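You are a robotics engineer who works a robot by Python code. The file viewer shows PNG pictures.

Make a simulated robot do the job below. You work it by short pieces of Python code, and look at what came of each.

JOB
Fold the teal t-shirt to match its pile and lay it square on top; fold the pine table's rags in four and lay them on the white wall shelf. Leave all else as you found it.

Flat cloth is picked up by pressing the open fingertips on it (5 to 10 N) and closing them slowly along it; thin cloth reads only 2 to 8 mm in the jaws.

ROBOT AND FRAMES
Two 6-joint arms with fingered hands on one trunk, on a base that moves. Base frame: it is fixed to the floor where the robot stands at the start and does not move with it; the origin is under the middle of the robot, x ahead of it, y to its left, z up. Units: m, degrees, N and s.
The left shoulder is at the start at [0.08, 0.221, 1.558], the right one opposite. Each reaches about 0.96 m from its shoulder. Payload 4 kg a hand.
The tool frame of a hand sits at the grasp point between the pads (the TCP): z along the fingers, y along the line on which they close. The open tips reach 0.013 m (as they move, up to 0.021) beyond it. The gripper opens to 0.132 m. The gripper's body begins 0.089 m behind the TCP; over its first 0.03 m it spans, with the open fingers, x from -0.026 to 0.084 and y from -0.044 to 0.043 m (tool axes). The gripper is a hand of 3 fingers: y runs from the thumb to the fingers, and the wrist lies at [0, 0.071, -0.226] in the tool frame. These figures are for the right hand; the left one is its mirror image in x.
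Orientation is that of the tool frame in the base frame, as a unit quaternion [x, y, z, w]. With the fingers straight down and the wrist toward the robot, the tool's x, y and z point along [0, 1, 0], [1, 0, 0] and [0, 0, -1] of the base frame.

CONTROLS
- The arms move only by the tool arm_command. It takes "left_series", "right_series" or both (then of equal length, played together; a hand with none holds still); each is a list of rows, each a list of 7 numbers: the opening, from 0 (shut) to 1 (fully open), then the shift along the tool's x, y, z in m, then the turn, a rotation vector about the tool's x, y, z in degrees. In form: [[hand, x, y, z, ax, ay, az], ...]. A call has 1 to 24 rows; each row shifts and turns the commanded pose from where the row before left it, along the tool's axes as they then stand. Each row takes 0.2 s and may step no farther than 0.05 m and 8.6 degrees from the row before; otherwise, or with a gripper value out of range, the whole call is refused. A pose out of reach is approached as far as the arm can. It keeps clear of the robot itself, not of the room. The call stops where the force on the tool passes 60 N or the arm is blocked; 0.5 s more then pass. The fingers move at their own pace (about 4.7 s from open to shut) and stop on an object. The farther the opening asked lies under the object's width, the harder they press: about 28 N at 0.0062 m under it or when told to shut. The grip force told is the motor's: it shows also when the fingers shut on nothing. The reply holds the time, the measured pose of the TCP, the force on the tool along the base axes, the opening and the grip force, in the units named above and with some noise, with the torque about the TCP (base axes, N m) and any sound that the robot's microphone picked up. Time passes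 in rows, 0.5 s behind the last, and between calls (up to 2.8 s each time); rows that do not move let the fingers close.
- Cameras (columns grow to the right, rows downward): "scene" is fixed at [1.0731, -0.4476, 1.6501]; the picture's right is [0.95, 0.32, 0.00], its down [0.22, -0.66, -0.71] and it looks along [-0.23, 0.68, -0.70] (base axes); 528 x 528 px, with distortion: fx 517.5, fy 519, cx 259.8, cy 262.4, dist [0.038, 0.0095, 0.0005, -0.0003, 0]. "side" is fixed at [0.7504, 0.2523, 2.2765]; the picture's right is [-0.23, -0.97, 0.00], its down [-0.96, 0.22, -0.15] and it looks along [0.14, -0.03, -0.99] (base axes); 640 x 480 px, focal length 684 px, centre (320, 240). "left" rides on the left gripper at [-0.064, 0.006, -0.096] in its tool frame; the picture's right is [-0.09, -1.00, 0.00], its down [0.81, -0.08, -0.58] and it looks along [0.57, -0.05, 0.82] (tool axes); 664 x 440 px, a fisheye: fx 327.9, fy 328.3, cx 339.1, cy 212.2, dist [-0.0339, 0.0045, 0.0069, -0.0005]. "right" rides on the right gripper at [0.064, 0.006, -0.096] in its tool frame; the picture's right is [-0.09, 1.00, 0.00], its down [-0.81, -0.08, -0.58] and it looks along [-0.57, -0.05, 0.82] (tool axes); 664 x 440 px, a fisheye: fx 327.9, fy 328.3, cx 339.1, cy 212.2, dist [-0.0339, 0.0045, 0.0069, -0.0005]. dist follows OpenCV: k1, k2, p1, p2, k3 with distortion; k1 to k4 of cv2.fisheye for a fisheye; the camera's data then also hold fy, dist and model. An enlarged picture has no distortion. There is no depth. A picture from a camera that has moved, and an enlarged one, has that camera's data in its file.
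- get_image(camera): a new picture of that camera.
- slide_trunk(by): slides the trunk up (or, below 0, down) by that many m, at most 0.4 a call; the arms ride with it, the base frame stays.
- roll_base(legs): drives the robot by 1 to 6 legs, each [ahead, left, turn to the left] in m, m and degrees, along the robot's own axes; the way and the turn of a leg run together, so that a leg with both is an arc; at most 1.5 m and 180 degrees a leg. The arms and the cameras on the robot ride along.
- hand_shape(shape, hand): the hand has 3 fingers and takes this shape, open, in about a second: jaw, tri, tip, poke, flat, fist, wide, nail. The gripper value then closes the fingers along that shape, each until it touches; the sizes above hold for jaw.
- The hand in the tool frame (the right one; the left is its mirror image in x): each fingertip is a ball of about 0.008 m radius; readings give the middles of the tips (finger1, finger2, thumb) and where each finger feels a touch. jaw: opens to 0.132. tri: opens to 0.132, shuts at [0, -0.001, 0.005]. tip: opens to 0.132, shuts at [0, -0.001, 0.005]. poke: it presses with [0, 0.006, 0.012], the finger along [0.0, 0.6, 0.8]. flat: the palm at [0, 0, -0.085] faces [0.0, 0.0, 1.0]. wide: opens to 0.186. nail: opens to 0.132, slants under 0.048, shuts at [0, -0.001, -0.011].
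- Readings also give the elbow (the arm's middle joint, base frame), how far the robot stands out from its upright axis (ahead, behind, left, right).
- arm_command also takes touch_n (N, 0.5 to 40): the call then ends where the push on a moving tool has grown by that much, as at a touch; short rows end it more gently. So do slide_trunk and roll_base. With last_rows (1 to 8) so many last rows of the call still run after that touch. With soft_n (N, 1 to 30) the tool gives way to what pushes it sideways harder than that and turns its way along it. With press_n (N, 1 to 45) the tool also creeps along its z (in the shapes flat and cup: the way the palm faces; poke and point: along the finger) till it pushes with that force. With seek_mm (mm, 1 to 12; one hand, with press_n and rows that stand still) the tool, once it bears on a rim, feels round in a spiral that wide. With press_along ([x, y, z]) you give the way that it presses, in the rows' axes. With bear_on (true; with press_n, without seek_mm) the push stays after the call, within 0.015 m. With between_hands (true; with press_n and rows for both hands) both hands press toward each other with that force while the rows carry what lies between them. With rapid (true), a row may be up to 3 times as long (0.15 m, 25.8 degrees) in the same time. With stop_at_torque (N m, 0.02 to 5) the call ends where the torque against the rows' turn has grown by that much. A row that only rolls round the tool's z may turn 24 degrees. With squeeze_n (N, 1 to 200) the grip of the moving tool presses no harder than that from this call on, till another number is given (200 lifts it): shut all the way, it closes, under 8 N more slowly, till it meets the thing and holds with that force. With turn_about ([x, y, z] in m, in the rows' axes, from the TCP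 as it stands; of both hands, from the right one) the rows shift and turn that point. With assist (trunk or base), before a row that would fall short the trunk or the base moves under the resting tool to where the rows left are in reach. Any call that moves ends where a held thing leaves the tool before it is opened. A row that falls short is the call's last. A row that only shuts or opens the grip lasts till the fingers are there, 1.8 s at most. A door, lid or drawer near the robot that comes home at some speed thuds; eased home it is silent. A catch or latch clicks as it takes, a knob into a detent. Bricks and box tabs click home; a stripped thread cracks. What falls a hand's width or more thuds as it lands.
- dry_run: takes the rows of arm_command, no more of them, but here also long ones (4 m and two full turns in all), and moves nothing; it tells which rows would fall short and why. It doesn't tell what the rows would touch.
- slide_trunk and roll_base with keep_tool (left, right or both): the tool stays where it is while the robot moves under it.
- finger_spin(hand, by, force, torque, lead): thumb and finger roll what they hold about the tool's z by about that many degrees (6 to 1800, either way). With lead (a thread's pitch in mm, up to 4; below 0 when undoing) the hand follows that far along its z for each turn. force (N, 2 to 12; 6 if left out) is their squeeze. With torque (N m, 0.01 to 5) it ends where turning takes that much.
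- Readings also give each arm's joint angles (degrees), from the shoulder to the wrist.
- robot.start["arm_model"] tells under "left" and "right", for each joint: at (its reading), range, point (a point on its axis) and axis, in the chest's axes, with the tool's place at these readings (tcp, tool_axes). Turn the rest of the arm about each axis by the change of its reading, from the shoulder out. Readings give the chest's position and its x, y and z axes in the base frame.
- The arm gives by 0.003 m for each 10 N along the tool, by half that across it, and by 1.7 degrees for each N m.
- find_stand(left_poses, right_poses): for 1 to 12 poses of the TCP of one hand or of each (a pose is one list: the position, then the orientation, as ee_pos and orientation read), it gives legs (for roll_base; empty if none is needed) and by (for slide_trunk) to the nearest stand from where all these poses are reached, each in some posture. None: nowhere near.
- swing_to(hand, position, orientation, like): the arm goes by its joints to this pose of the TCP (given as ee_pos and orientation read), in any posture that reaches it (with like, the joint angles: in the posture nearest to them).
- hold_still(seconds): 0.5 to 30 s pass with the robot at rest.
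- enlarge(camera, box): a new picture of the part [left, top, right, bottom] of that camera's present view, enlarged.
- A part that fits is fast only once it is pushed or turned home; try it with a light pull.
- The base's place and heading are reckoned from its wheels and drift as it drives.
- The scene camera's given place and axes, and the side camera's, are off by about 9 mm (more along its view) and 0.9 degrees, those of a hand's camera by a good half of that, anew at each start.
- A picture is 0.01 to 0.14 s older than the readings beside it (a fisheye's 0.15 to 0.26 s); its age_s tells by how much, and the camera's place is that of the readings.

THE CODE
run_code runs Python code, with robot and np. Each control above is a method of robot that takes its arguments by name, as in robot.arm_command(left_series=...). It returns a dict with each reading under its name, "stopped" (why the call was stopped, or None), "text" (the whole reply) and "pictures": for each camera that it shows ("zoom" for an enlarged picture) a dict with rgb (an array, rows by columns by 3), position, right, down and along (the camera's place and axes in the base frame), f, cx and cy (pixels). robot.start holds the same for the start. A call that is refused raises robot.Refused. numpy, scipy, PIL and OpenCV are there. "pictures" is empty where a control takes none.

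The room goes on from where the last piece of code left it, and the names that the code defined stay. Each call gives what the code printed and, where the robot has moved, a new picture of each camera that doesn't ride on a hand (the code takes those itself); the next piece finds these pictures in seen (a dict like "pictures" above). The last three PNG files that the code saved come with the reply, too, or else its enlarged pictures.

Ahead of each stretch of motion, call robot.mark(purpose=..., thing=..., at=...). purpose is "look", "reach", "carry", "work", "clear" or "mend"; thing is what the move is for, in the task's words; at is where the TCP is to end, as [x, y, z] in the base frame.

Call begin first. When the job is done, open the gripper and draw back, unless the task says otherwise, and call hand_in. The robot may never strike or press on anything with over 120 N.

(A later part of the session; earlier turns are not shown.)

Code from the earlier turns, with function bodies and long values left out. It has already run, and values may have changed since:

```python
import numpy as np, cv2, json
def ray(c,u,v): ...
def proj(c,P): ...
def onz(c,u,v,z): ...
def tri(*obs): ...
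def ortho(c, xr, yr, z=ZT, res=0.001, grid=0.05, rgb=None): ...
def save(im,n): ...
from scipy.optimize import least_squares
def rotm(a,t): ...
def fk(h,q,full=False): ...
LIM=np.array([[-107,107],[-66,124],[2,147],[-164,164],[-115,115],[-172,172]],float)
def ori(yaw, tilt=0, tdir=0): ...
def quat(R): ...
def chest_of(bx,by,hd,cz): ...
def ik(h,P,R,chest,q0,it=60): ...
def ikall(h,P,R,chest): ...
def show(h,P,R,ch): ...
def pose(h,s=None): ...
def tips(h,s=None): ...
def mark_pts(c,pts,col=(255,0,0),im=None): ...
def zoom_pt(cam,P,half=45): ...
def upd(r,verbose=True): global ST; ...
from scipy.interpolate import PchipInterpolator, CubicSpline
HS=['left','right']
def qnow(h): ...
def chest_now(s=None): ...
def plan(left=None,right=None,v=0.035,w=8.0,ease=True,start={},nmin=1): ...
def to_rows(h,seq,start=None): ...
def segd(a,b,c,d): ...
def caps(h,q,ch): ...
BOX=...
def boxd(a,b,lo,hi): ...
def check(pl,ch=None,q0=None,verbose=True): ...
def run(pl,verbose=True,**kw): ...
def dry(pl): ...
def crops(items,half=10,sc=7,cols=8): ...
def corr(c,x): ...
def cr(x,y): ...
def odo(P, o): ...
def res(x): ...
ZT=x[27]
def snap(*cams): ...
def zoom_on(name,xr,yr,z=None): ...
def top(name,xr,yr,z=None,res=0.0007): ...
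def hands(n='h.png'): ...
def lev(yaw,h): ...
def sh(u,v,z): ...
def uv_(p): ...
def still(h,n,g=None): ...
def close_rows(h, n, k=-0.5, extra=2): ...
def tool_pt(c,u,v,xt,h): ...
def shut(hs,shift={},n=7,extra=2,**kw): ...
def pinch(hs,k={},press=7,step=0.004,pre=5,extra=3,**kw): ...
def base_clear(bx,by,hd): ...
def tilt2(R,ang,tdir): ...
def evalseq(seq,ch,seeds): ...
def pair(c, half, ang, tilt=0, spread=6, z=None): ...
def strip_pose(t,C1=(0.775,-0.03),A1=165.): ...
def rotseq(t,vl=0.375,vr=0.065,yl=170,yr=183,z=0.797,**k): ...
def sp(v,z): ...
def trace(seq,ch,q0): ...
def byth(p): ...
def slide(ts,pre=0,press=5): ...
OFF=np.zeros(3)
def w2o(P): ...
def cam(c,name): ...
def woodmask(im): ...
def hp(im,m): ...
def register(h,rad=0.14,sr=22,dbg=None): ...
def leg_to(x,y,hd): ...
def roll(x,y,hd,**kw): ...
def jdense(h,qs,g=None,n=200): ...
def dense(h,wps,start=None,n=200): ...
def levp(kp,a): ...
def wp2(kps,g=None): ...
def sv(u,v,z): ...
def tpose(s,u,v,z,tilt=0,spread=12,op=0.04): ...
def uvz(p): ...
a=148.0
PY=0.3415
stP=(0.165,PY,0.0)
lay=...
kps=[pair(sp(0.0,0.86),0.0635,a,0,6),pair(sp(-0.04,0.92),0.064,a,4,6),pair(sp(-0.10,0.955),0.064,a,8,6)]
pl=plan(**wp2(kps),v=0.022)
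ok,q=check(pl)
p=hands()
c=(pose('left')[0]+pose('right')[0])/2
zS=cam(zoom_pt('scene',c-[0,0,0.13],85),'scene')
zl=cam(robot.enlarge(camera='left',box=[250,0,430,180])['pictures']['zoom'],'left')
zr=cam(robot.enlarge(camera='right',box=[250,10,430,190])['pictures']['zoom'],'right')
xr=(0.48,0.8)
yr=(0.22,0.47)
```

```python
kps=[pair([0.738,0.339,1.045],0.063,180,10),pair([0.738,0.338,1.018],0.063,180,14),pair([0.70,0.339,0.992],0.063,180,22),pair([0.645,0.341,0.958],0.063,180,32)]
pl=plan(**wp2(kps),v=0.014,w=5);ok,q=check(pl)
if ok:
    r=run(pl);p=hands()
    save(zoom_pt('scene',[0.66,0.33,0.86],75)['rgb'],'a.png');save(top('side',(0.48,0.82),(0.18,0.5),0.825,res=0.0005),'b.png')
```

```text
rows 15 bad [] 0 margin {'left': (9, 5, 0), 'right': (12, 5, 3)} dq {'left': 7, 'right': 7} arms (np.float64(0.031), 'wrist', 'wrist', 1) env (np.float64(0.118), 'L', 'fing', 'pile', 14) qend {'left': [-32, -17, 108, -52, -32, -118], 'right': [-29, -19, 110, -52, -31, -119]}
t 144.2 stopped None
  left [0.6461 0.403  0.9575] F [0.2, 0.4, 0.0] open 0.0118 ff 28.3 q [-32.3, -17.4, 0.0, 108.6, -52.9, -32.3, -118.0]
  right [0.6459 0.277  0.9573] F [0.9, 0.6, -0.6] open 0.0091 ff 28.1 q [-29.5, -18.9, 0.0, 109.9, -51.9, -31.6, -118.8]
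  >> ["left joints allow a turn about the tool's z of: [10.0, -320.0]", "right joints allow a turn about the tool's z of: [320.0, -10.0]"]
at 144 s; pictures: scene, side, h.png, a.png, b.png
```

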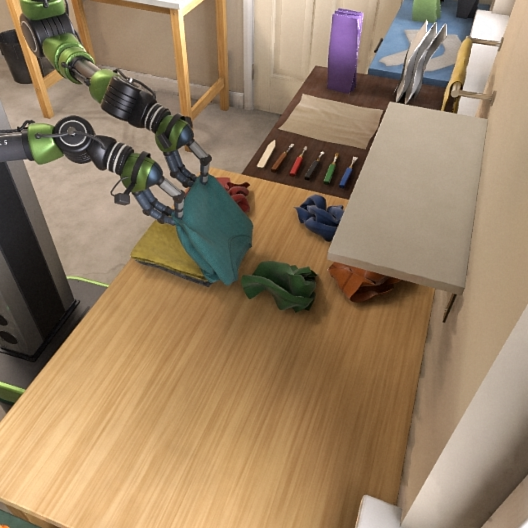

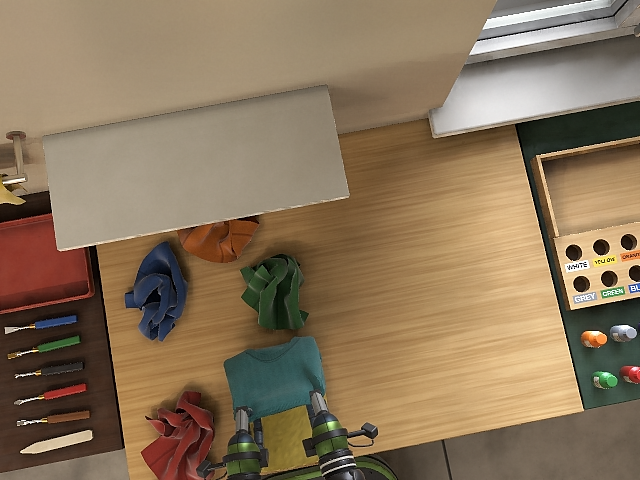

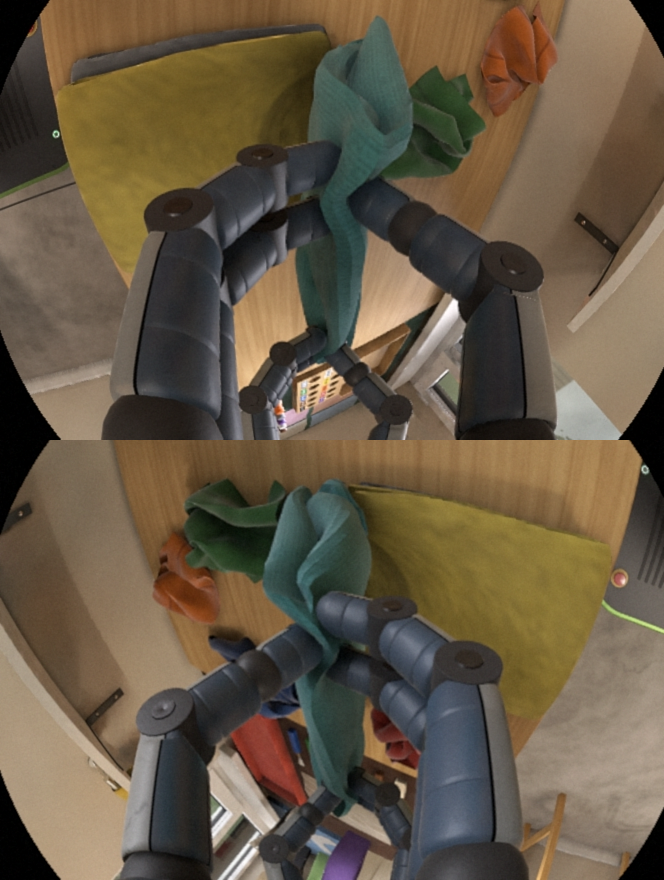

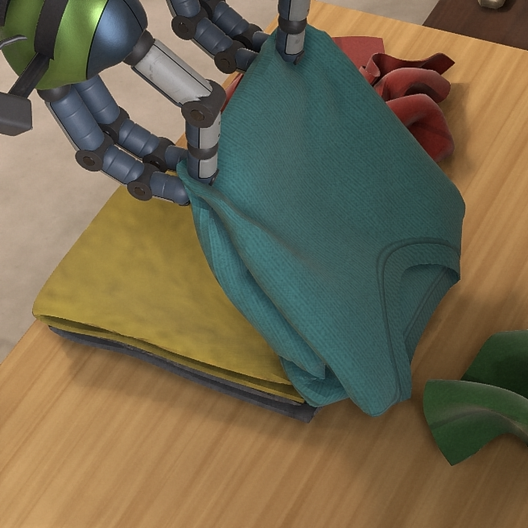

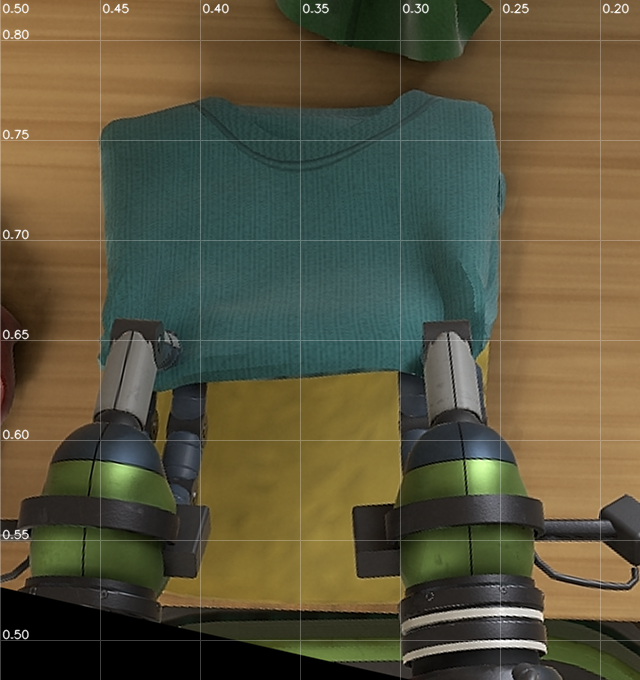

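```python
kps=[pair([0.595,0.338,0.922],0.063,180,43),pair([0.555,0.338,0.88],0.063,180,54),pair([0.534,0.339,0.845],0.063,180,63)]
pl=plan(**wp2(kps),v=0.014,w=5);ok,q=check(pl)
if ok:
    r=run(pl);p=hands()
    save(zoom_pt('scene',[0.62,0.33,0.83],75)['rgb'],'a.png');save(top('side',(0.48,0.82),(0.18,0.5),0.83,res=0.0005),'b.png')
```

```text
rows 14 bad [] 0 margin {'left': (37, 4, 13), 'right': (36, 4, 13)} dq {'left': 10, 'right': 11} arms (np.float64(0.042), 'wrist', 'wrist', 13) env (np.float64(0.0), 'L', 'fing', 'pile', 13) qend {'left': [-66, -17, 65, -120, -78, -38], 'right': [-64, -19, 66, -120, -79, -38]}
t 148.3 stopped None
  left [0.5334 0.4021 0.8455] F [1.6, 1.6, 0.1] open 0.0118 ff 28.4 q [-66.6, -17.5, 0.0, 65.7, -119.4, -78.3, -38.9]
  right [0.534  0.2756 0.8446] F [0.8, 1.6, -1.6] open 0.0087 ff 28.2 q [-65.1, -18.9, 0.0, 66.0, -120.0, -79.2, -38.1]
  >> ["left joints allow a turn about the tool's z of: [50.0, -240.0]", "right joints allow a turn about the tool's z of: [240.0, -50.0]"]
at 148 s; pictures: scene, side, h.png, a.png, b.png
```

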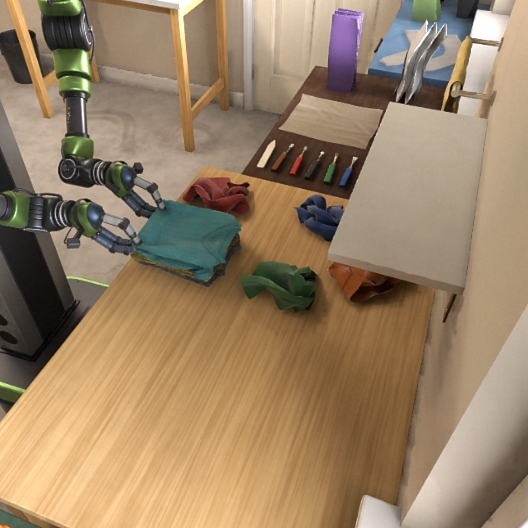

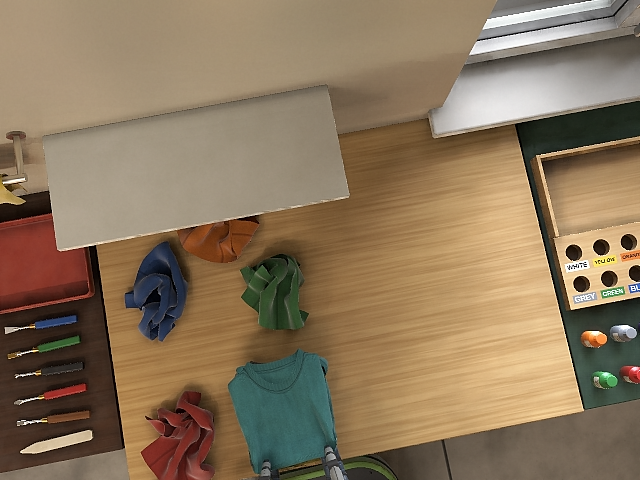

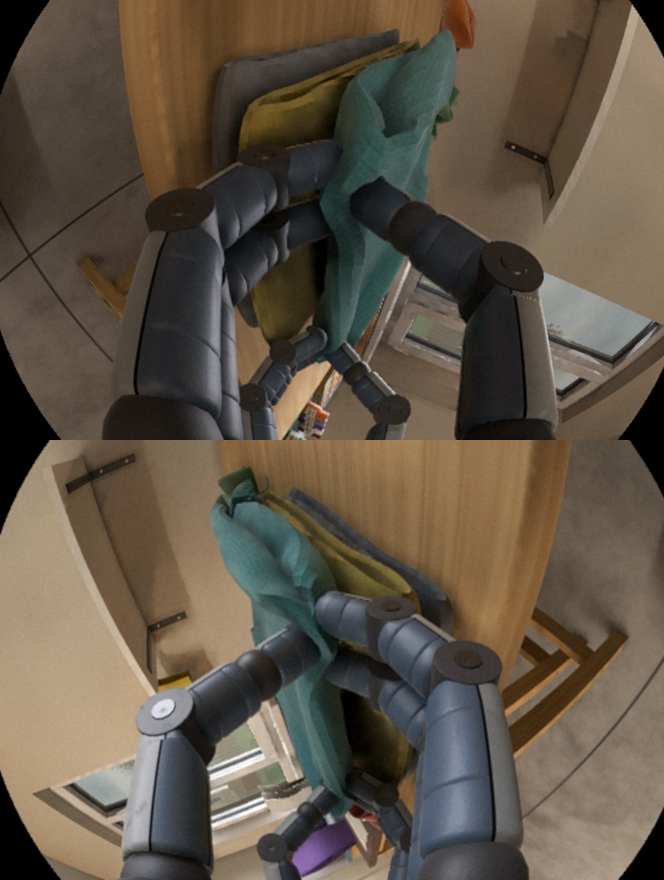

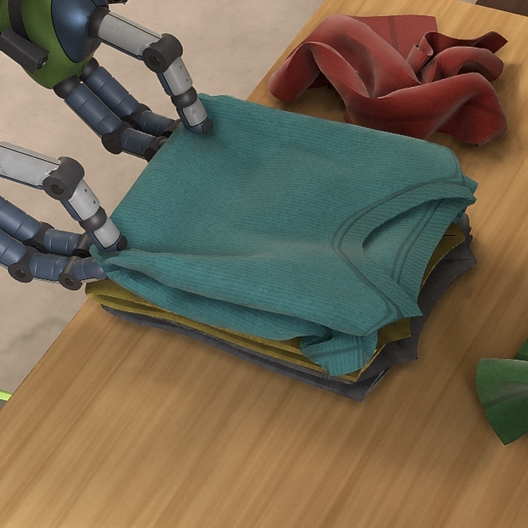

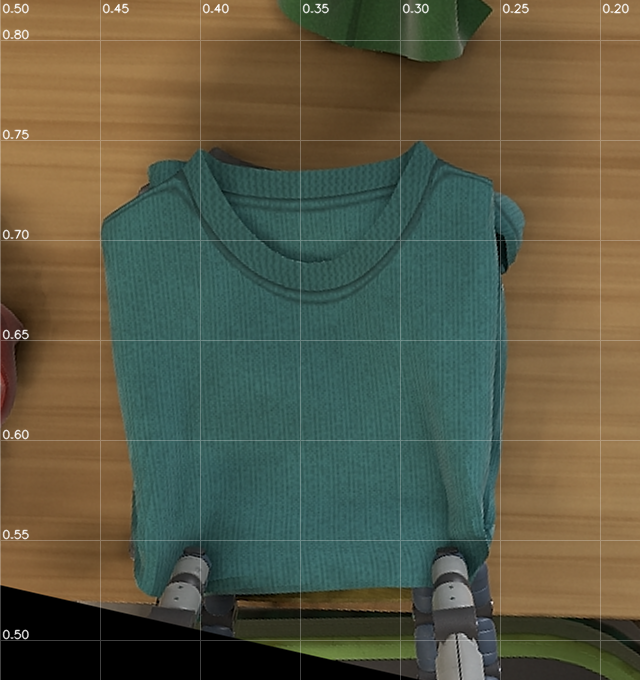

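```python
p1=plan(**wp2([pair([0.527,0.3405,0.841],0.063,180,65)]),v=0.004,ease=False)
st={h:p1[h][-1][:2] for h in HS}
p2=plan(**wp2([pair([0.527,0.3405,0.847],0.063,180,65)],0.03),ease=False,nmin=3,start=st)
st={h:p2[h][-1][:2] for h in HS}
p3=plan(**wp2([pair([0.495,0.3405,0.846],0.063,180,65),pair([0.465,0.3405,0.87],0.068,180,58)],0.03),v=0.012,start=st)
pl={h:p1[h]+p1[h][-1:]+p2[h]+p3[h] for h in HS};ok,q=check(pl)
if ok:
    robot.mark(purpose='clear',thing='teal t-shirt',at=[0.465,0.408,0.87])
    r=run(pl);p=hands()
    save(zoom_pt('scene',[0.62,0.33,0.83],70)['rgb'],'a.png');save(top('side',(0.48,0.82),(0.18,0.5),0.828,res=0.0005),'b.png')
```

```text
rows 14 bad [] 0 margin {'left': (17, 0, 13), 'right': (16, 0, 13)} dq {'left': 5, 'right': 5} arms (np.float64(0.042), 'wrist', 'wrist', 1) env (np.float64(-0.004), 'L', 'fing', 'pile', 2) qend {'left': [-90, -25, 80, -100, -90, -52], 'right': [-91, -26, 81, -98, -93, -52]}
t 151.6 stopped None
  left [0.4653 0.4088 0.869 ] F [0.7, 2.5, -1.1] open 0.0308 ff 0.1 q [-91.4, -25.2, 0.0, 80.2, -99.1, -91.4, -51.9]
  right [0.4662 0.2726 0.8701] F [1.3, 0.7, -1.9] open 0.03 ff 0.0 q [-92.4, -26.2, 0.0, 80.9, -97.4, -93.8, -51.6]
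  >> ["left joints allow a turn about the tool's z of: [120.0, -250.0]", "right joints allow a turn about the tool's z of: [250.0, -100.0]"]
at 152 s; pictures: scene, side, h.png, a.png, b.png
```

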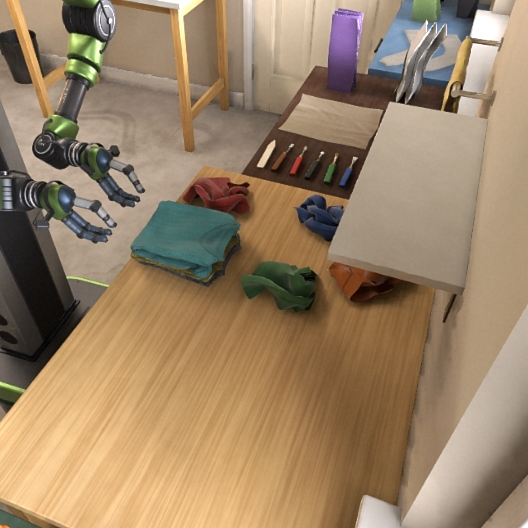

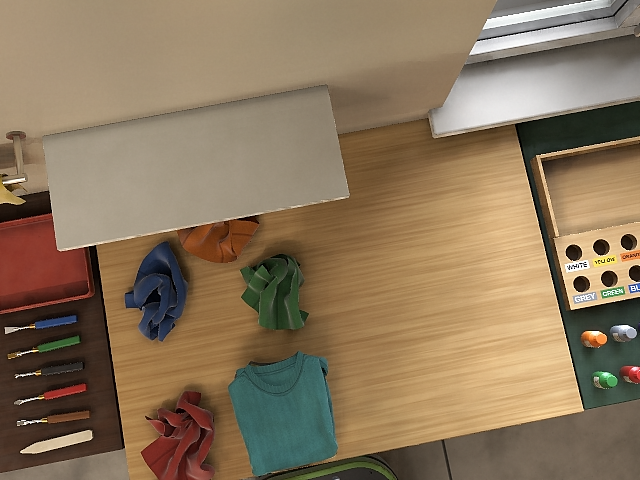

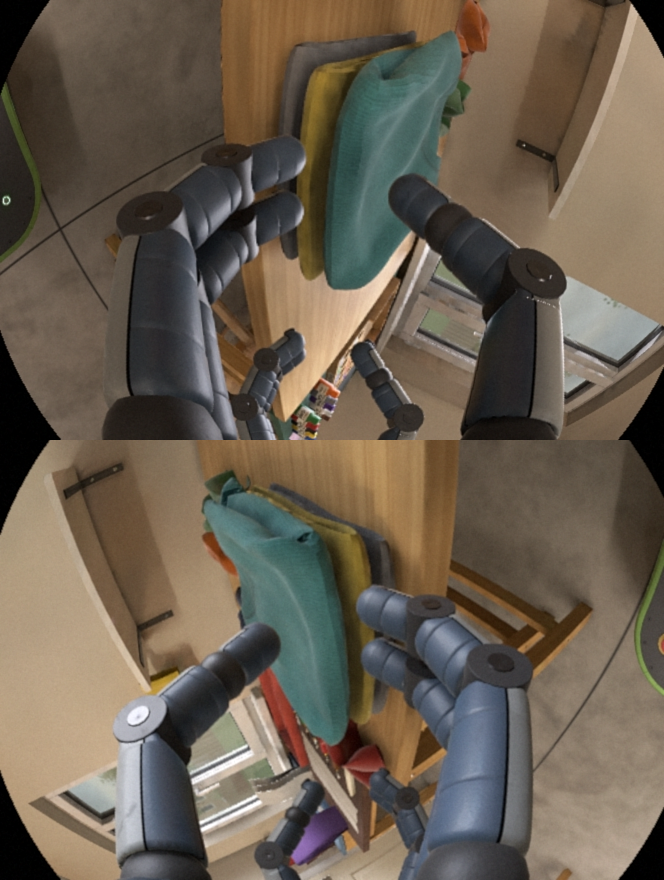

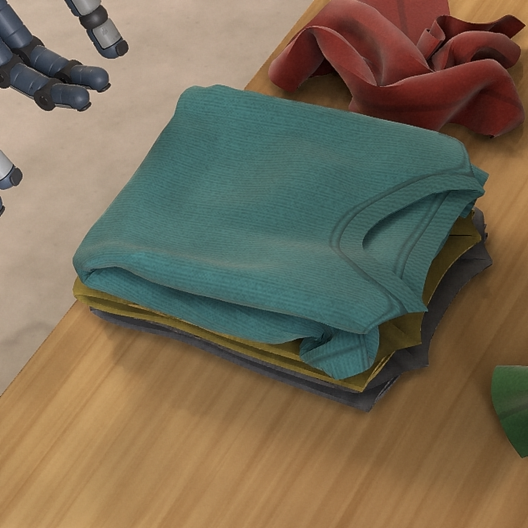

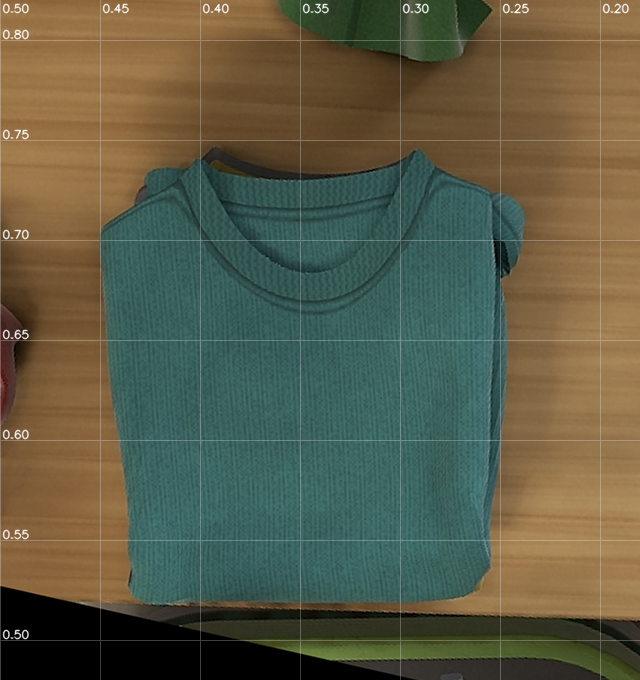

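```python
zA=cam(zoom_pt('scene',[0.69,0.255,0.82],24),'scene');zB=cam(zoom_pt('side',[0.69,0.255,0.82],24),'side');zC=cam(robot.enlarge(camera='right',box=[190,20,300,130])['pictures']['zoom'],'right')
save(np.hstack([zA['rgb'][:480],zB['rgb'][:,80:560],cv2.resize(zC['rgb'],(480,480))]),'a.png')
RG={'green':[0.87,0.32,0.81],'orange':[1.03,0.41,0.81],'blue':[0.93,0.57,0.81],'red':[0.62,0.59,0.81]}
def rag_views(k,hs=50,hc=48):
    s=cam(zoom_pt('side',RG[k],hs),'side');c=cam(zoom_pt('scene',RG[k],hc),'scene');return s,c
def two(s,c,n):
    im=np.zeros((528,640+528,3),np.uint8);im[:480,:640]=s['rgb'];im[:,640:]=c['rgb'];save(im,n)
gs,gc=rag_views('green');two(gs,gc,'b.png')
rs,rc=rag_views('red');two(rs,rc,'c.png')
```

```text
at 152 s; pictures: a.png, b.png, c.png
```

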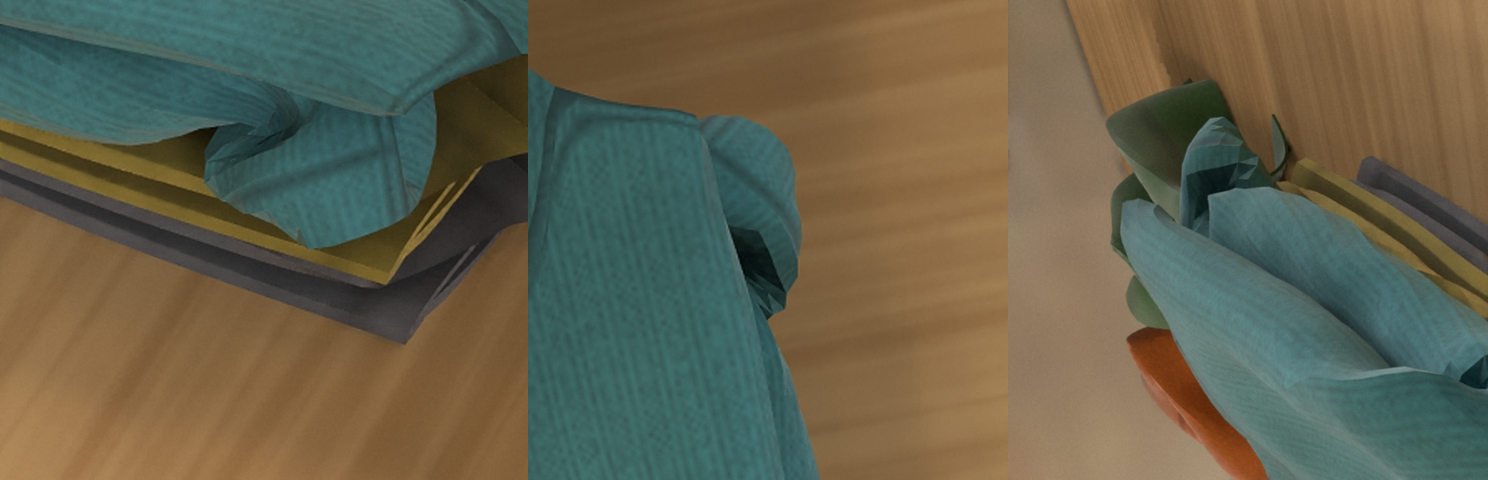

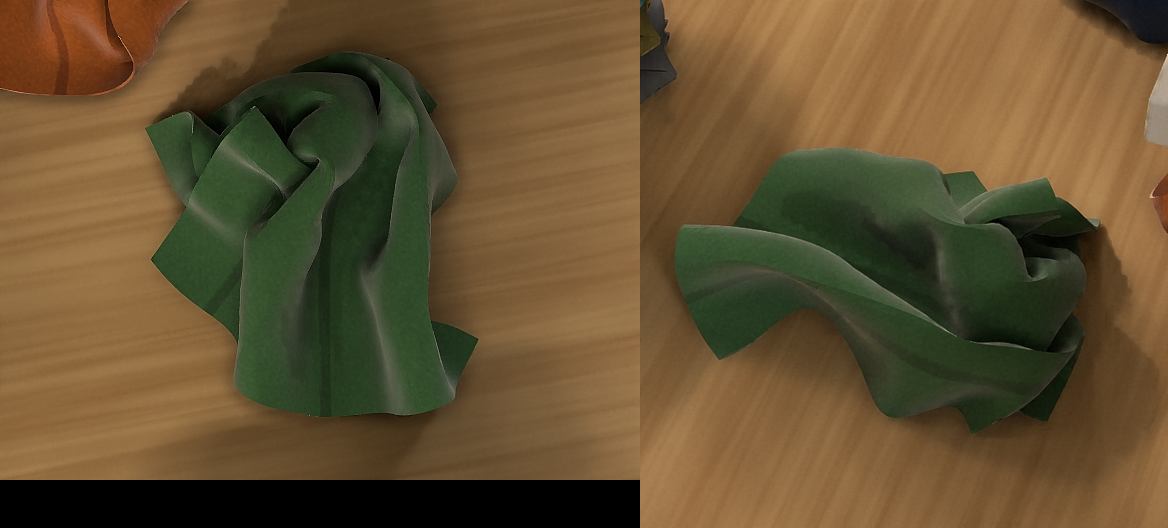

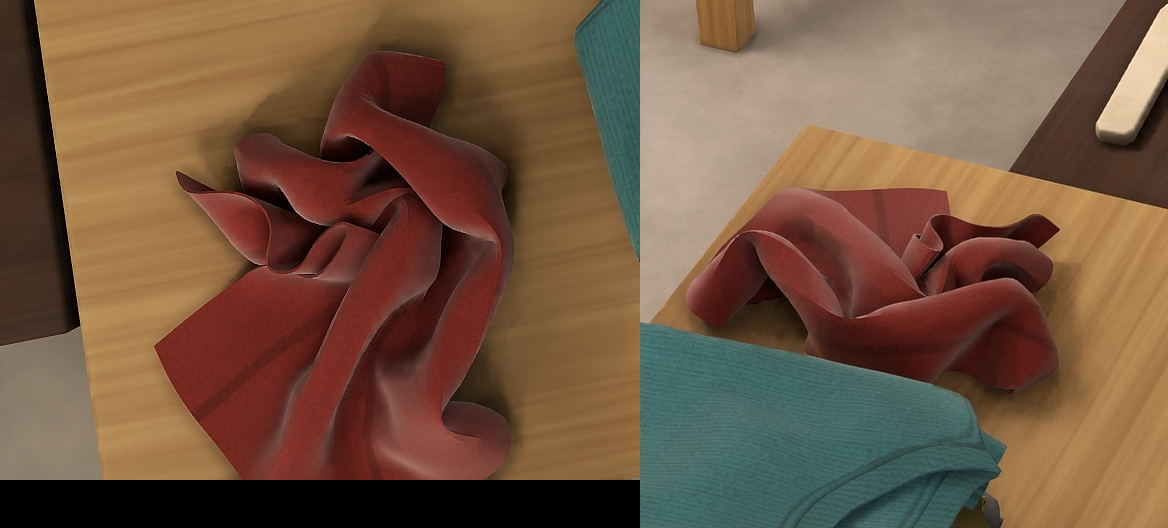

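```python
import time
print('ear',tri((zB,352,240),(zA,312,247)),tri((zB,335,312),(zA,206,178)),tri((zB,318,125),(zA,420,200)))
print('A',tri((gs,478,340),(gc,80,359)))
print('A edge up',tri((gs,445,402),(gc,42,228)))
print('B?',onz(gs,151,259,ZT+0.003),onz(gs,151,259,0.81))
print('C',tri((gs,436,107),(gc,335,433)),tri((gs,436,107),(gc,407,421)))
print('D',tri((gs,146,128),(gc,335,172)),tri((gs,255,107),(gc,406,178)),tri((gs,146,128),(gc,460,222)))
bs,bc=rag_views('blue',55,40);two(bs,bc,'a.png')
os_,oc=rag_views('orange',50,44);two(os_,oc,'b.png')
```

```text
ear (array([0.7005, 0.2424, 0.8181]), [0.0068, 0.0068]) (array([0.6823, 0.2468, 0.8278]), [0.0012, 0.0012]) (array([0.7252, 0.2439, 0.8391]), [0.0062, 0.0062])
A (array([0.8175, 0.2546, 0.7798]), [0.0012, 0.0012])
A edge up (array([0.7934, 0.2746, 0.8289]), [0.0021, 0.0021])
B? [0.884  0.3901 0.7849] [0.8819 0.3877 0.81  ]
C (array([0.9255, 0.2505, 0.7812]), [0.002, 0.002]) (array([0.9385, 0.2546, 0.7886]), [0.0163, 0.0163])
D (array([0.9162, 0.3687, 0.8163]), [0.024, 0.024]) (array([0.9315, 0.3259, 0.8556]), [0.0011, 0.0011]) (array([0.9444, 0.3812, 0.779 ]), [0.0011, 0.0011])
at 152 s; pictures: a.png, b.png
```

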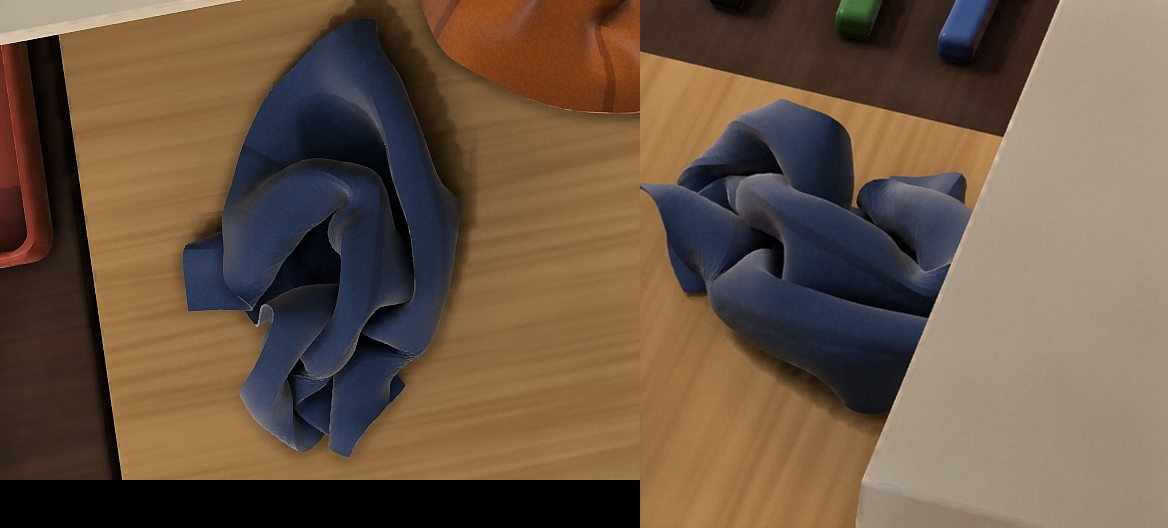

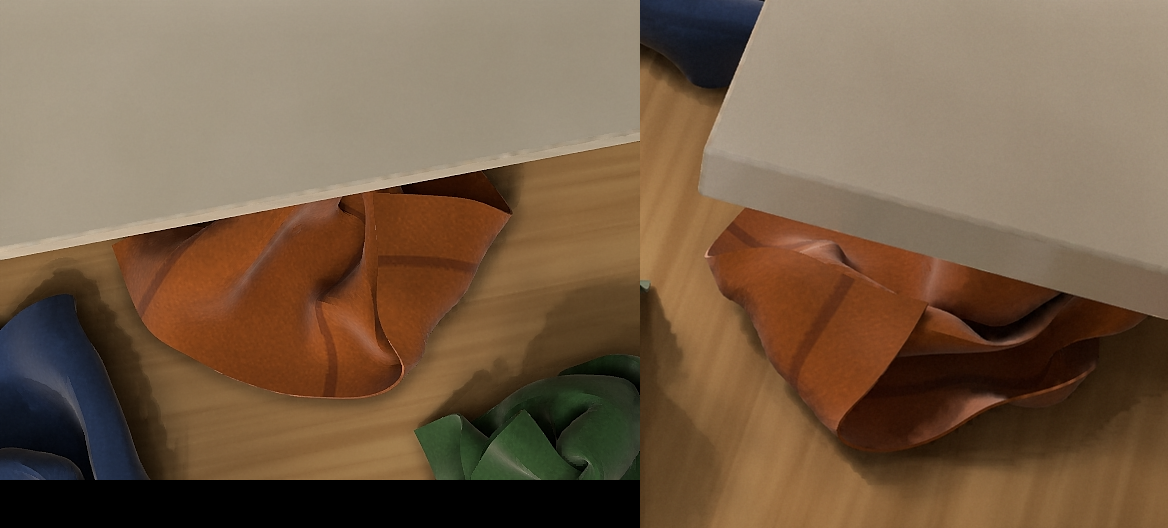

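```python
BOX['pile']=([0.515,0.24,0.7],[0.745,0.45,0.842]);del BOX['grag']
BOX['shelf']=([0.995,0.13,1.055],[1.25,0.66,1.085])
S1=(0.27,0.19,0.0);ch1=chest_of(*S1,1.51)
tL=(np.array([0.872,0.375,0.90]),ori(110));tR=(np.array([0.70,0.225,0.90]),ori(265,25,85))
show('left',*tL,ch1);show('right',*tR,ch1)
show('left',[0.878,0.375,0.797],ori(110),ch1);show('right',[0.826,0.267,0.797],ori(235),ch1)
show('right',[0.70,0.25,0.845],ori(268,35,88),ch1)
for x,z,t in [(0.62,1.12,30),(0.72,1.0,30),(0.80,0.94,30),(0.70,0.90,40),(0.63,0.82,55)]:
    show('left',[x,0.16,z],ori(0,t,0),ch1);show('right',[x,-0.10,z],ori(0,t,0),ch1)
```

```text
left [0.872 0.375 0.9  ] [[4, 19, 70, 39, -79, 102], [4, 19, 70, -141, 79, -78]]
right [0.7   0.225 0.9  ] [[-16, -4, 91, 65, -69, 96], [-16, -4, 91, -115, 69, -84]]
left [0.878 0.375 0.797] [[3, 27, 39, 44, -62, 86], [3, 27, 39, -136, 62, -94]]
right [0.826 0.267 0.797] [[-29, 25, 42, 30, -34, 134], [-29, 25, 42, -150, 34, -46]]
right [0.7   0.25  0.845] [[-15, 1, 70, 81, -69, 75], [-15, 1, 70, -99, 69, -105]]
left [0.62 0.16 1.12] []
right [ 0.62 -0.1   1.12] []
left [0.72 0.16 1.  ] []
right [ 0.72 -0.1   1.  ] []
left [0.8  0.16 0.94] [[-32, 14, 85, 6, -107, 34]]
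right [ 0.8  -0.1   0.94] [[10, 3, 98, -2, -112, -10]]
left [0.7  0.16 0.9 ] [[-44, -3, 97, 0, -94, 44]]
right [ 0.7 -0.1  0.9] [[15, -17, 110, 0, -93, -15]]
left [0.63 0.16 0.82] [[-62, -11, 86, -14, -68, 66]]
right [ 0.63 -0.1   0.82] [[27, -30, 99, 8, -56, -31]]
at 152 s; pictures: none, as the robot has not moved
```

```python
qL=ik('left',*tL,ch1,[4,19,70,39,-79,102])[0];qR=ik('right',*tR,ch1,[-16,-4,91,65,-69,96])[0]
mL=(qnow('left')+qL)/2+[0,-2,22,0,0,0];mR=(qnow('right')+qR)/2+[0,-2,20,0,0,0]
DL=jdense('left',[mL,qL],0.028);DR=jdense('right',[mR,qR],0.04)
pl=plan(left=DL,right=DR,w=7.9,v=0.04)
for h in HS: print(np.array([x[0] for x in pl[h]])[::3].round(3).tolist())
ok,q=check(pl);dry(pl)
```

```text
[[0.467, 0.405, 0.869], [0.479, 0.38, 0.873], [0.5, 0.356, 0.883], [0.527, 0.338, 0.896], [0.562, 0.33, 0.913], [0.6, 0.332, 0.929], [0.64, 0.345, 0.943], [0.676, 0.367, 0.953], [0.708, 0.398, 0.954], [0.731, 0.43, 0.945], [0.747, 0.463, 0.931], [0.754, 0.492, 0.916], [0.756, 0.517, 0.904], [0.756, 0.536, 0.9]]
[[0.466, 0.275, 0.869], [0.468, 0.294, 0.865], [0.471, 0.317, 0.867], [0.478, 0.341, 0.875], [0.49, 0.361, 0.887], [0.506, 0.375, 0.898], [0.523, 0.381, 0.905], [0.539, 0.38, 0.905], [0.553, 0.378, 0.902], [0.563, 0.375, 0.898], [0.57, 0.375, 0.893], [0.575, 0.377, 0.89], [0.58, 0.381, 0.892], [0.586, 0.385, 0.899]]
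rows 41 bad [] 0 margin {'left': (18, 0, 0), 'right': (17, 0, 0)} dq {'left': 4, 'right': 4} arms (np.float64(-0.088), 'wrist', 'palm', 10) env (np.float64(0.029), 'L', 'fing', 'pile', 6) qend {'left': [4, 19, 70, 39, -79, 102], 'right': [-16, -4, 91, 65, -69, 96]}
left hand would fall short: row 6 (row 6: the arm would meet the other arm; short by 0.006 m and 4.0 degrees; another posture of the arm reaches the last pose; with assist the robot looks for a place from which the rows are in reach)
right hand would fall short: row 6 (row 6: the arm would meet the other arm; short by 0.005 m and 4.0 degrees; another posture of the arm reaches the last pose; with assist the robot looks for a place from which the rows are in reach)
left fingertips at the last pose, as now bent (base frame): [[0.715, 0.373, 0.971], [0.714, 0.397, 0.974], [0.69, 0.389, 0.933]]
right fingertips at the last pose, as now bent (base frame): [[0.562, 0.395, 0.919], [0.569, 0.372, 0.917], [0.535, 0.377, 0.883]]
at 152 s; pictures: scene, side
```

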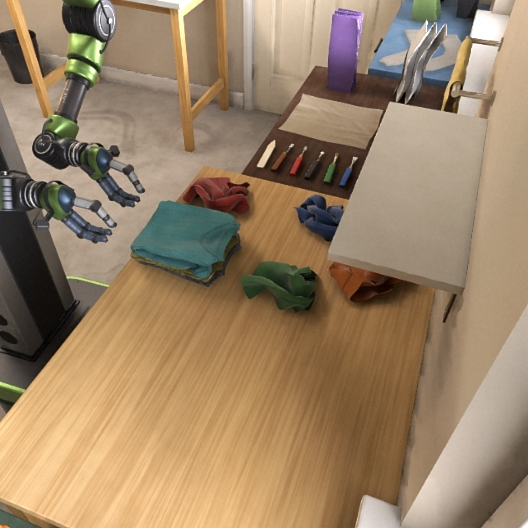

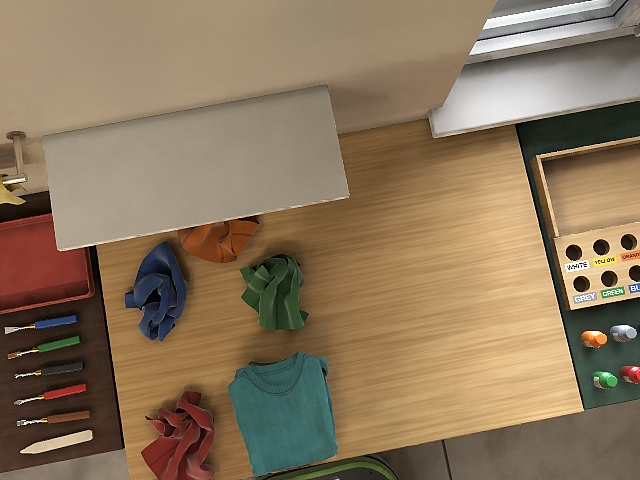

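```python
def with_pos(D,h,pts):
    P,R,G=D;Ps=np.array([pose(h)[0]]+[np.array(x,float) for x in pts]);k=np.linspace(0,1,len(Ps))
    return PchipInterpolator(k,Ps)(np.linspace(0,1,len(P))),R,G
ch=chest_now()
tR=(np.array([0.70,0.222,0.885]),ori(265,30,85))
qR=ik('right',*tR,ch,[-16,-4,91,65,-69,96])[0];qL=ik('left',[0.762,0.535,0.91],ori(111),ch,[4,19,70,39,-79,102])[0];print(qL,qR)
DL=with_pos(jdense('left',[qL],0.028),'left',[[0.52,0.44,0.925],[0.62,0.47,0.95],[0.71,0.505,0.945],[0.762,0.535,0.91]])
DR=with_pos(jdense('right',[qR],0.04),'right',[[0.50,0.235,0.905],[0.57,0.21,0.92],[0.65,0.212,0.91],tR[0]])
pl=plan(left=DL,right=DR,w=7.9,v=0.04)
ok,q=check(pl);dry(pl)
```

```text
[  3.1664  19.4046  71.0328  38.6749 -79.658  103.5112] [ 10.5309  13.3131  64.2731  69.472  -90.0989  76.8881]
rows 40 bad [('right', 18, np.float64(0.008)), ('right', 19, np.float64(0.022)), ('right', 20, np.float64(0.033)), ('right', 21, np.float64(0.043))] 12 margin {'left': (11, 4, 23), 'right': (0, 4, 18)} dq {'left': 7, 'right': 7} arms (np.float64(-0.015), 'wrist', 'wrist', 12) env (np.float64(0.034), 'R', 'fing', 'pile', 39) qend {'left': [3, 19, 71, 39, -80, 104], 'right': [11, 13, 64, 69, -90, 77]}
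right hand would fall short: row 19, 20, 21, 22, 23, 24 (row 19: joint 5 at its end (1 is at the shoulder); short by 0.003 m and 3.0 degrees; the last pose is in reach with the trunk moved by 0.05 m; with assist the robot looks for a place from which the rows are in reach)
left fingertips at the last pose, as now bent (base frame): [[0.685, 0.473, 0.958], [0.682, 0.496, 0.964], [0.648, 0.488, 0.931]]
right fingertips at the last pose, as now bent (base frame): [[0.629, 0.225, 0.919], [0.631, 0.201, 0.92], [0.585, 0.208, 0.907]]
at 152 s; pictures: scene, side
```

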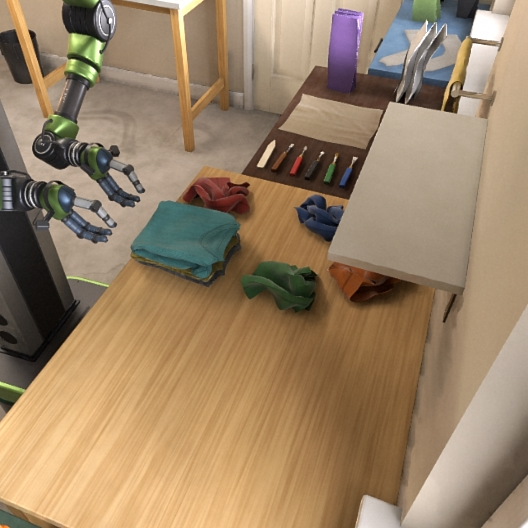

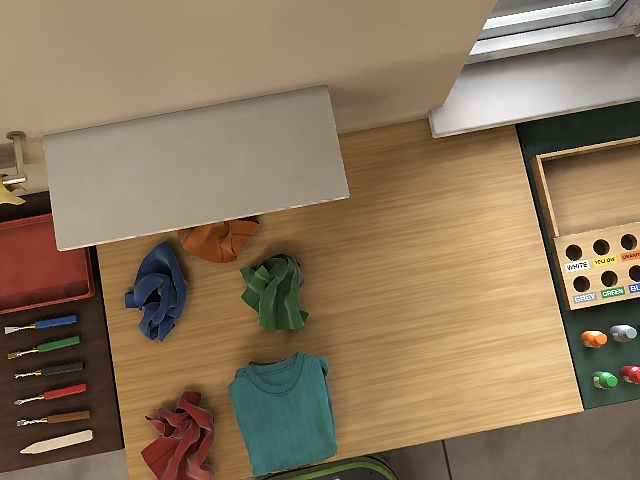

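```python
TT=np.linspace(0,1,6)[:,None]
def spheres(h,q,ch):
    C=caps(h,q,ch);P=np.concatenate([c[1]+TT*(c[2]-c[1]) for c in C]);r=np.repeat([c[3] for c in C],len(TT));return P,r
def jopt(goal,ch=None,nmid=2,ns=16,gap=0.04,envgap=0.04,init=None):
    ch=ch or chest_now();hs=list(goal);q0={h:qnow(h) for h in HS};k=np.linspace(0,1,nmid+2);s=np.linspace(0,1,ns)
    lo=np.array([b[0] for b in BOX.values()]);hi=np.array([b[1] for b in BOX.values()])
    x0=np.concatenate([(q0[h]+np.outer(k[1:-1],goal[h]-q0[h])).ravel() for h in hs]) if init is None else init
    fixed={h:spheres(h,q0[h],ch) for h in HS if h not in hs}
    def f(x):
        X=x.reshape(len(hs),nmid,6);r=[];Sp={}
        for h,m in zip(hs,X):
            Q=PchipInterpolator(k,np.vstack([q0[h],m,goal[h]]))(s);Sp[h]=[spheres(h,q,ch) for q in Q]
            T=np.array([p[-1] for p,_ in Sp[h]]);r+=[np.diff(T,axis=0).ravel()*3,np.radians(np.diff(Q,axis=0)).ravel()*0.6,np.maximum(0,8-np.minimum(Q-LIM[:,0],LIM[:,1]-Q))[1:-1].ravel()*0.1]
            for p,rad in Sp[h][1:-1]:
                dd=np.linalg.norm(np.maximum(0,np.maximum(lo[None]-p[:,None],p[:,None]-hi[None])),axis=2)-rad[:,None];r.append(np.maximum(0,envgap-dd.min(0))*25)
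        for i in range(1,ns-1):
            (a,ra),(b,rb)=[Sp[h][i] if h in hs else fixed[h] for h in HS]
            dd=np.linalg.norm(a[:,None]-b[None],axis=2)-ra[:,None]-rb[None];r.append(np.maximum(0,gap-dd.min(1))*12)
        return np.concatenate(r)
    sol=least_squares(f,x0,diff_step=None,x_scale=20,max_nfev=25)
    X=sol.x.reshape(len(hs),nmid,6);return {h:list(m)+[goal[h]] for h,m in zip(hs,X)}
t0=time.time();W=jopt({'left':qL,'right':qR});print(time.time()-t0,{h:np.round(W[h]).tolist() for h in W})
pl=plan(left=jdense('left',W['left'],0.028),right=jdense('right',W['right'],0.04),w=7.9,v=0.04)
for h in HS: print(np.array([x[0] for x in pl[h]])[::3].round(3).tolist())
ok,q=check(pl);dry(pl)
```

```text
2.7266852855682373 {'left': [[-50.0, -22.0, 103.0, -53.0, -90.0, -3.0], [-21.0, -2.0, 93.0, -3.0, -87.0, 52.0], [3.0, 19.0, 71.0, 39.0, -80.0, 104.0]], 'right': [[-64.0, -33.0, 105.0, -49.0, -91.0, -1.0], [-17.0, -14.0, 112.0, 11.0, -103.0, 43.0], [11.0, 13.0, 64.0, 69.0, -90.0, 77.0]]}
[[0.468, 0.409, 0.87], [0.487, 0.412, 0.882], [0.509, 0.416, 0.896], [0.532, 0.424, 0.909], [0.553, 0.44, 0.915], [0.569, 0.46, 0.908], [0.588, 0.471, 0.9], [0.61, 0.476, 0.896], [0.638, 0.48, 0.893], [0.667, 0.488, 0.892], [0.692, 0.501, 0.891], [0.714, 0.514, 0.89], [0.735, 0.524, 0.894], [0.755, 0.532, 0.904]]
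[[0.466, 0.27, 0.869], [0.467, 0.254, 0.864], [0.467, 0.244, 0.865], [0.469, 0.237, 0.868], [0.471, 0.226, 0.87], [0.471, 0.211, 0.866], [0.477, 0.202, 0.867], [0.491, 0.198, 0.872], [0.515, 0.2, 0.884], [0.551, 0.206, 0.904], [0.592, 0.216, 0.924], [0.628, 0.22, 0.918], [0.66, 0.222, 0.899], [0.689, 0.222, 0.887]]
rows 42 bad [] 0 margin {'left': (18, 0, 0), 'right': (12, 4, 27)} dq {'left': 5, 'right': 6} arms (np.float64(0.038), 'wrist', 'wrist', 9) env (np.float64(0.034), 'R', 'fing', 'pile', 40) qend {'left': [3, 19, 71, 39, -80, 104], 'right': [11, 13, 64, 69, -90, 77]}
every row is in reach
left fingertips at the last pose, as now bent (base frame): [[0.648, 0.463, 0.904], [0.648, 0.485, 0.911], [0.616, 0.485, 0.874]]
right fingertips at the last pose, as now bent (base frame): [[0.526, 0.216, 0.885], [0.53, 0.193, 0.891], [0.49, 0.191, 0.864]]
at 152 s; pictures: scene, side
```

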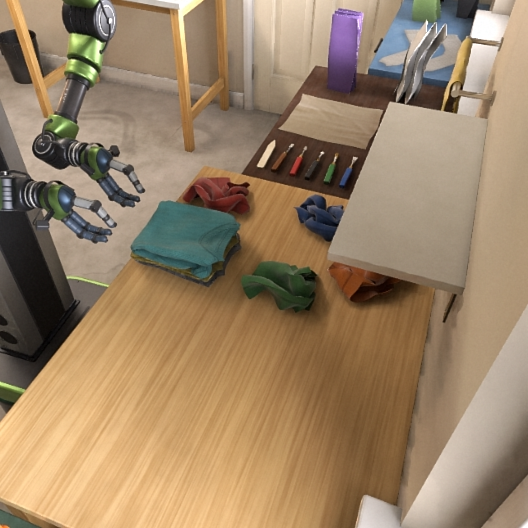

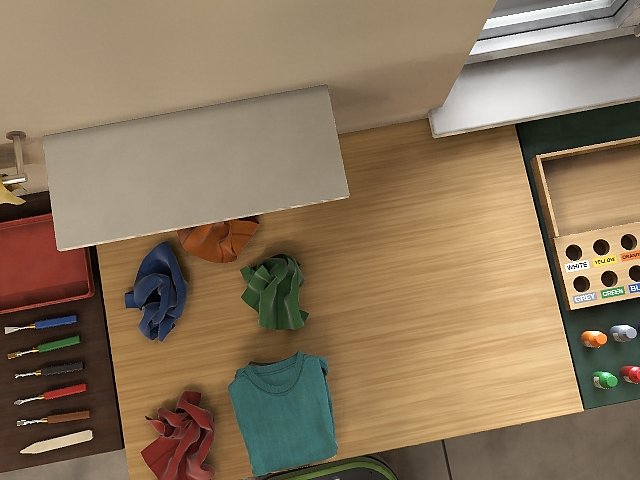

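```python
def caps(h,q,ch):
    P,T,pts,ax=fk(h,q,True);cp,cR=ch;W=lambda x:cp+cR@x;sx=1 if h=='right' else -1
    tl=lambda *a:W(P+T@np.array(a))
    return [('upper',W(pts[1]),W(pts[2]),0.055),('fore',W(pts[2]),W(pts[4]),0.048),('wrist',W(pts[4]-0.025*ax[4]),W(pts[4]+0.025*ax[4]),0.047),
            ('palm',W(pts[4]),tl(0,0,-0.115),0.042),('cam',tl(sx*0.03,0.006,-0.11),tl(sx*0.068,0.006,-0.105),0.018),
            ('fing',tl(0,0.05,-0.048),tl(0,0.022,-0.006),0.02),('fing',tl(0,-0.052,-0.045),tl(0,-0.024,0.0),0.012),('fing',tl(0,0,-0.09),tl(0,0,-0.03),0.025)]
BOX['red']=([0.52,0.49,0.7],[0.72,0.67,0.85]);BOX['blue']=([0.83,0.49,0.7],[1.04,0.64,0.85])
def bump(D,dz):
    P,R,G=D;P=P.copy();P[:,2]+=dz*np.sin(np.linspace(0,np.pi,len(P)));return P,R,G
pl=plan(left=bump(jdense('left',W['left'],0.028),0.025),right=jdense('right',W['right'],0.04),w=7.9,v=0.04)
ok,q=check(pl)
if ok:
    robot.mark(purpose='reach',thing='teal t-shirt',at=tR[0].tolist())
    r=run(pl);p=hands()
    save(zoom_pt('scene',[0.70,0.24,0.84],45)['rgb'],'a.png');print(tips('right'))
```

```text
rows 42 bad [] 0 margin {'left': (18, 0, 0), 'right': (12, 4, 27)} dq {'left': 5, 'right': 6} arms (np.float64(0.037), 'wrist', 'wrist', 9) env (np.float64(0.032), 'L', 'fing', 'red', 32) qend {'left': [3, 19, 71, 39, -80, 104], 'right': [11, 13, 64, 69, -90, 77]}
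  >> ["left joints allow a turn about the tool's z of: [190.0, -140.0]", "right joints allow a turn about the tool's z of: [150.0, -180.0]"]
t 162.1 stopped None
  left [0.7622 0.5342 0.9104] F [0.0, -0.1, -0.5] open 0.0293 ff 0.1 q [3.1, 18.4, 0.0, 73.1, 38.5, -80.2, 104.1]
  right [0.7001 0.222  0.8844] F [0.1, 0.9, 0.1] open 0.0395 ff 0.1 q [10.6, 12.3, 0.0, 66.2, 69.3, -90.4, 77.5]
  >> ["left joints allow a turn about the tool's z of: [80.0, -60.0]", "right joints allow a turn about the tool's z of: [80.0, -50.0]"]
[[0.7103 0.2001 0.865 ]
 [0.6864 0.2024 0.865 ]
 [0.7027 0.2494 0.8958]]
at 162 s; pictures: scene, side, h.png, a.png
```

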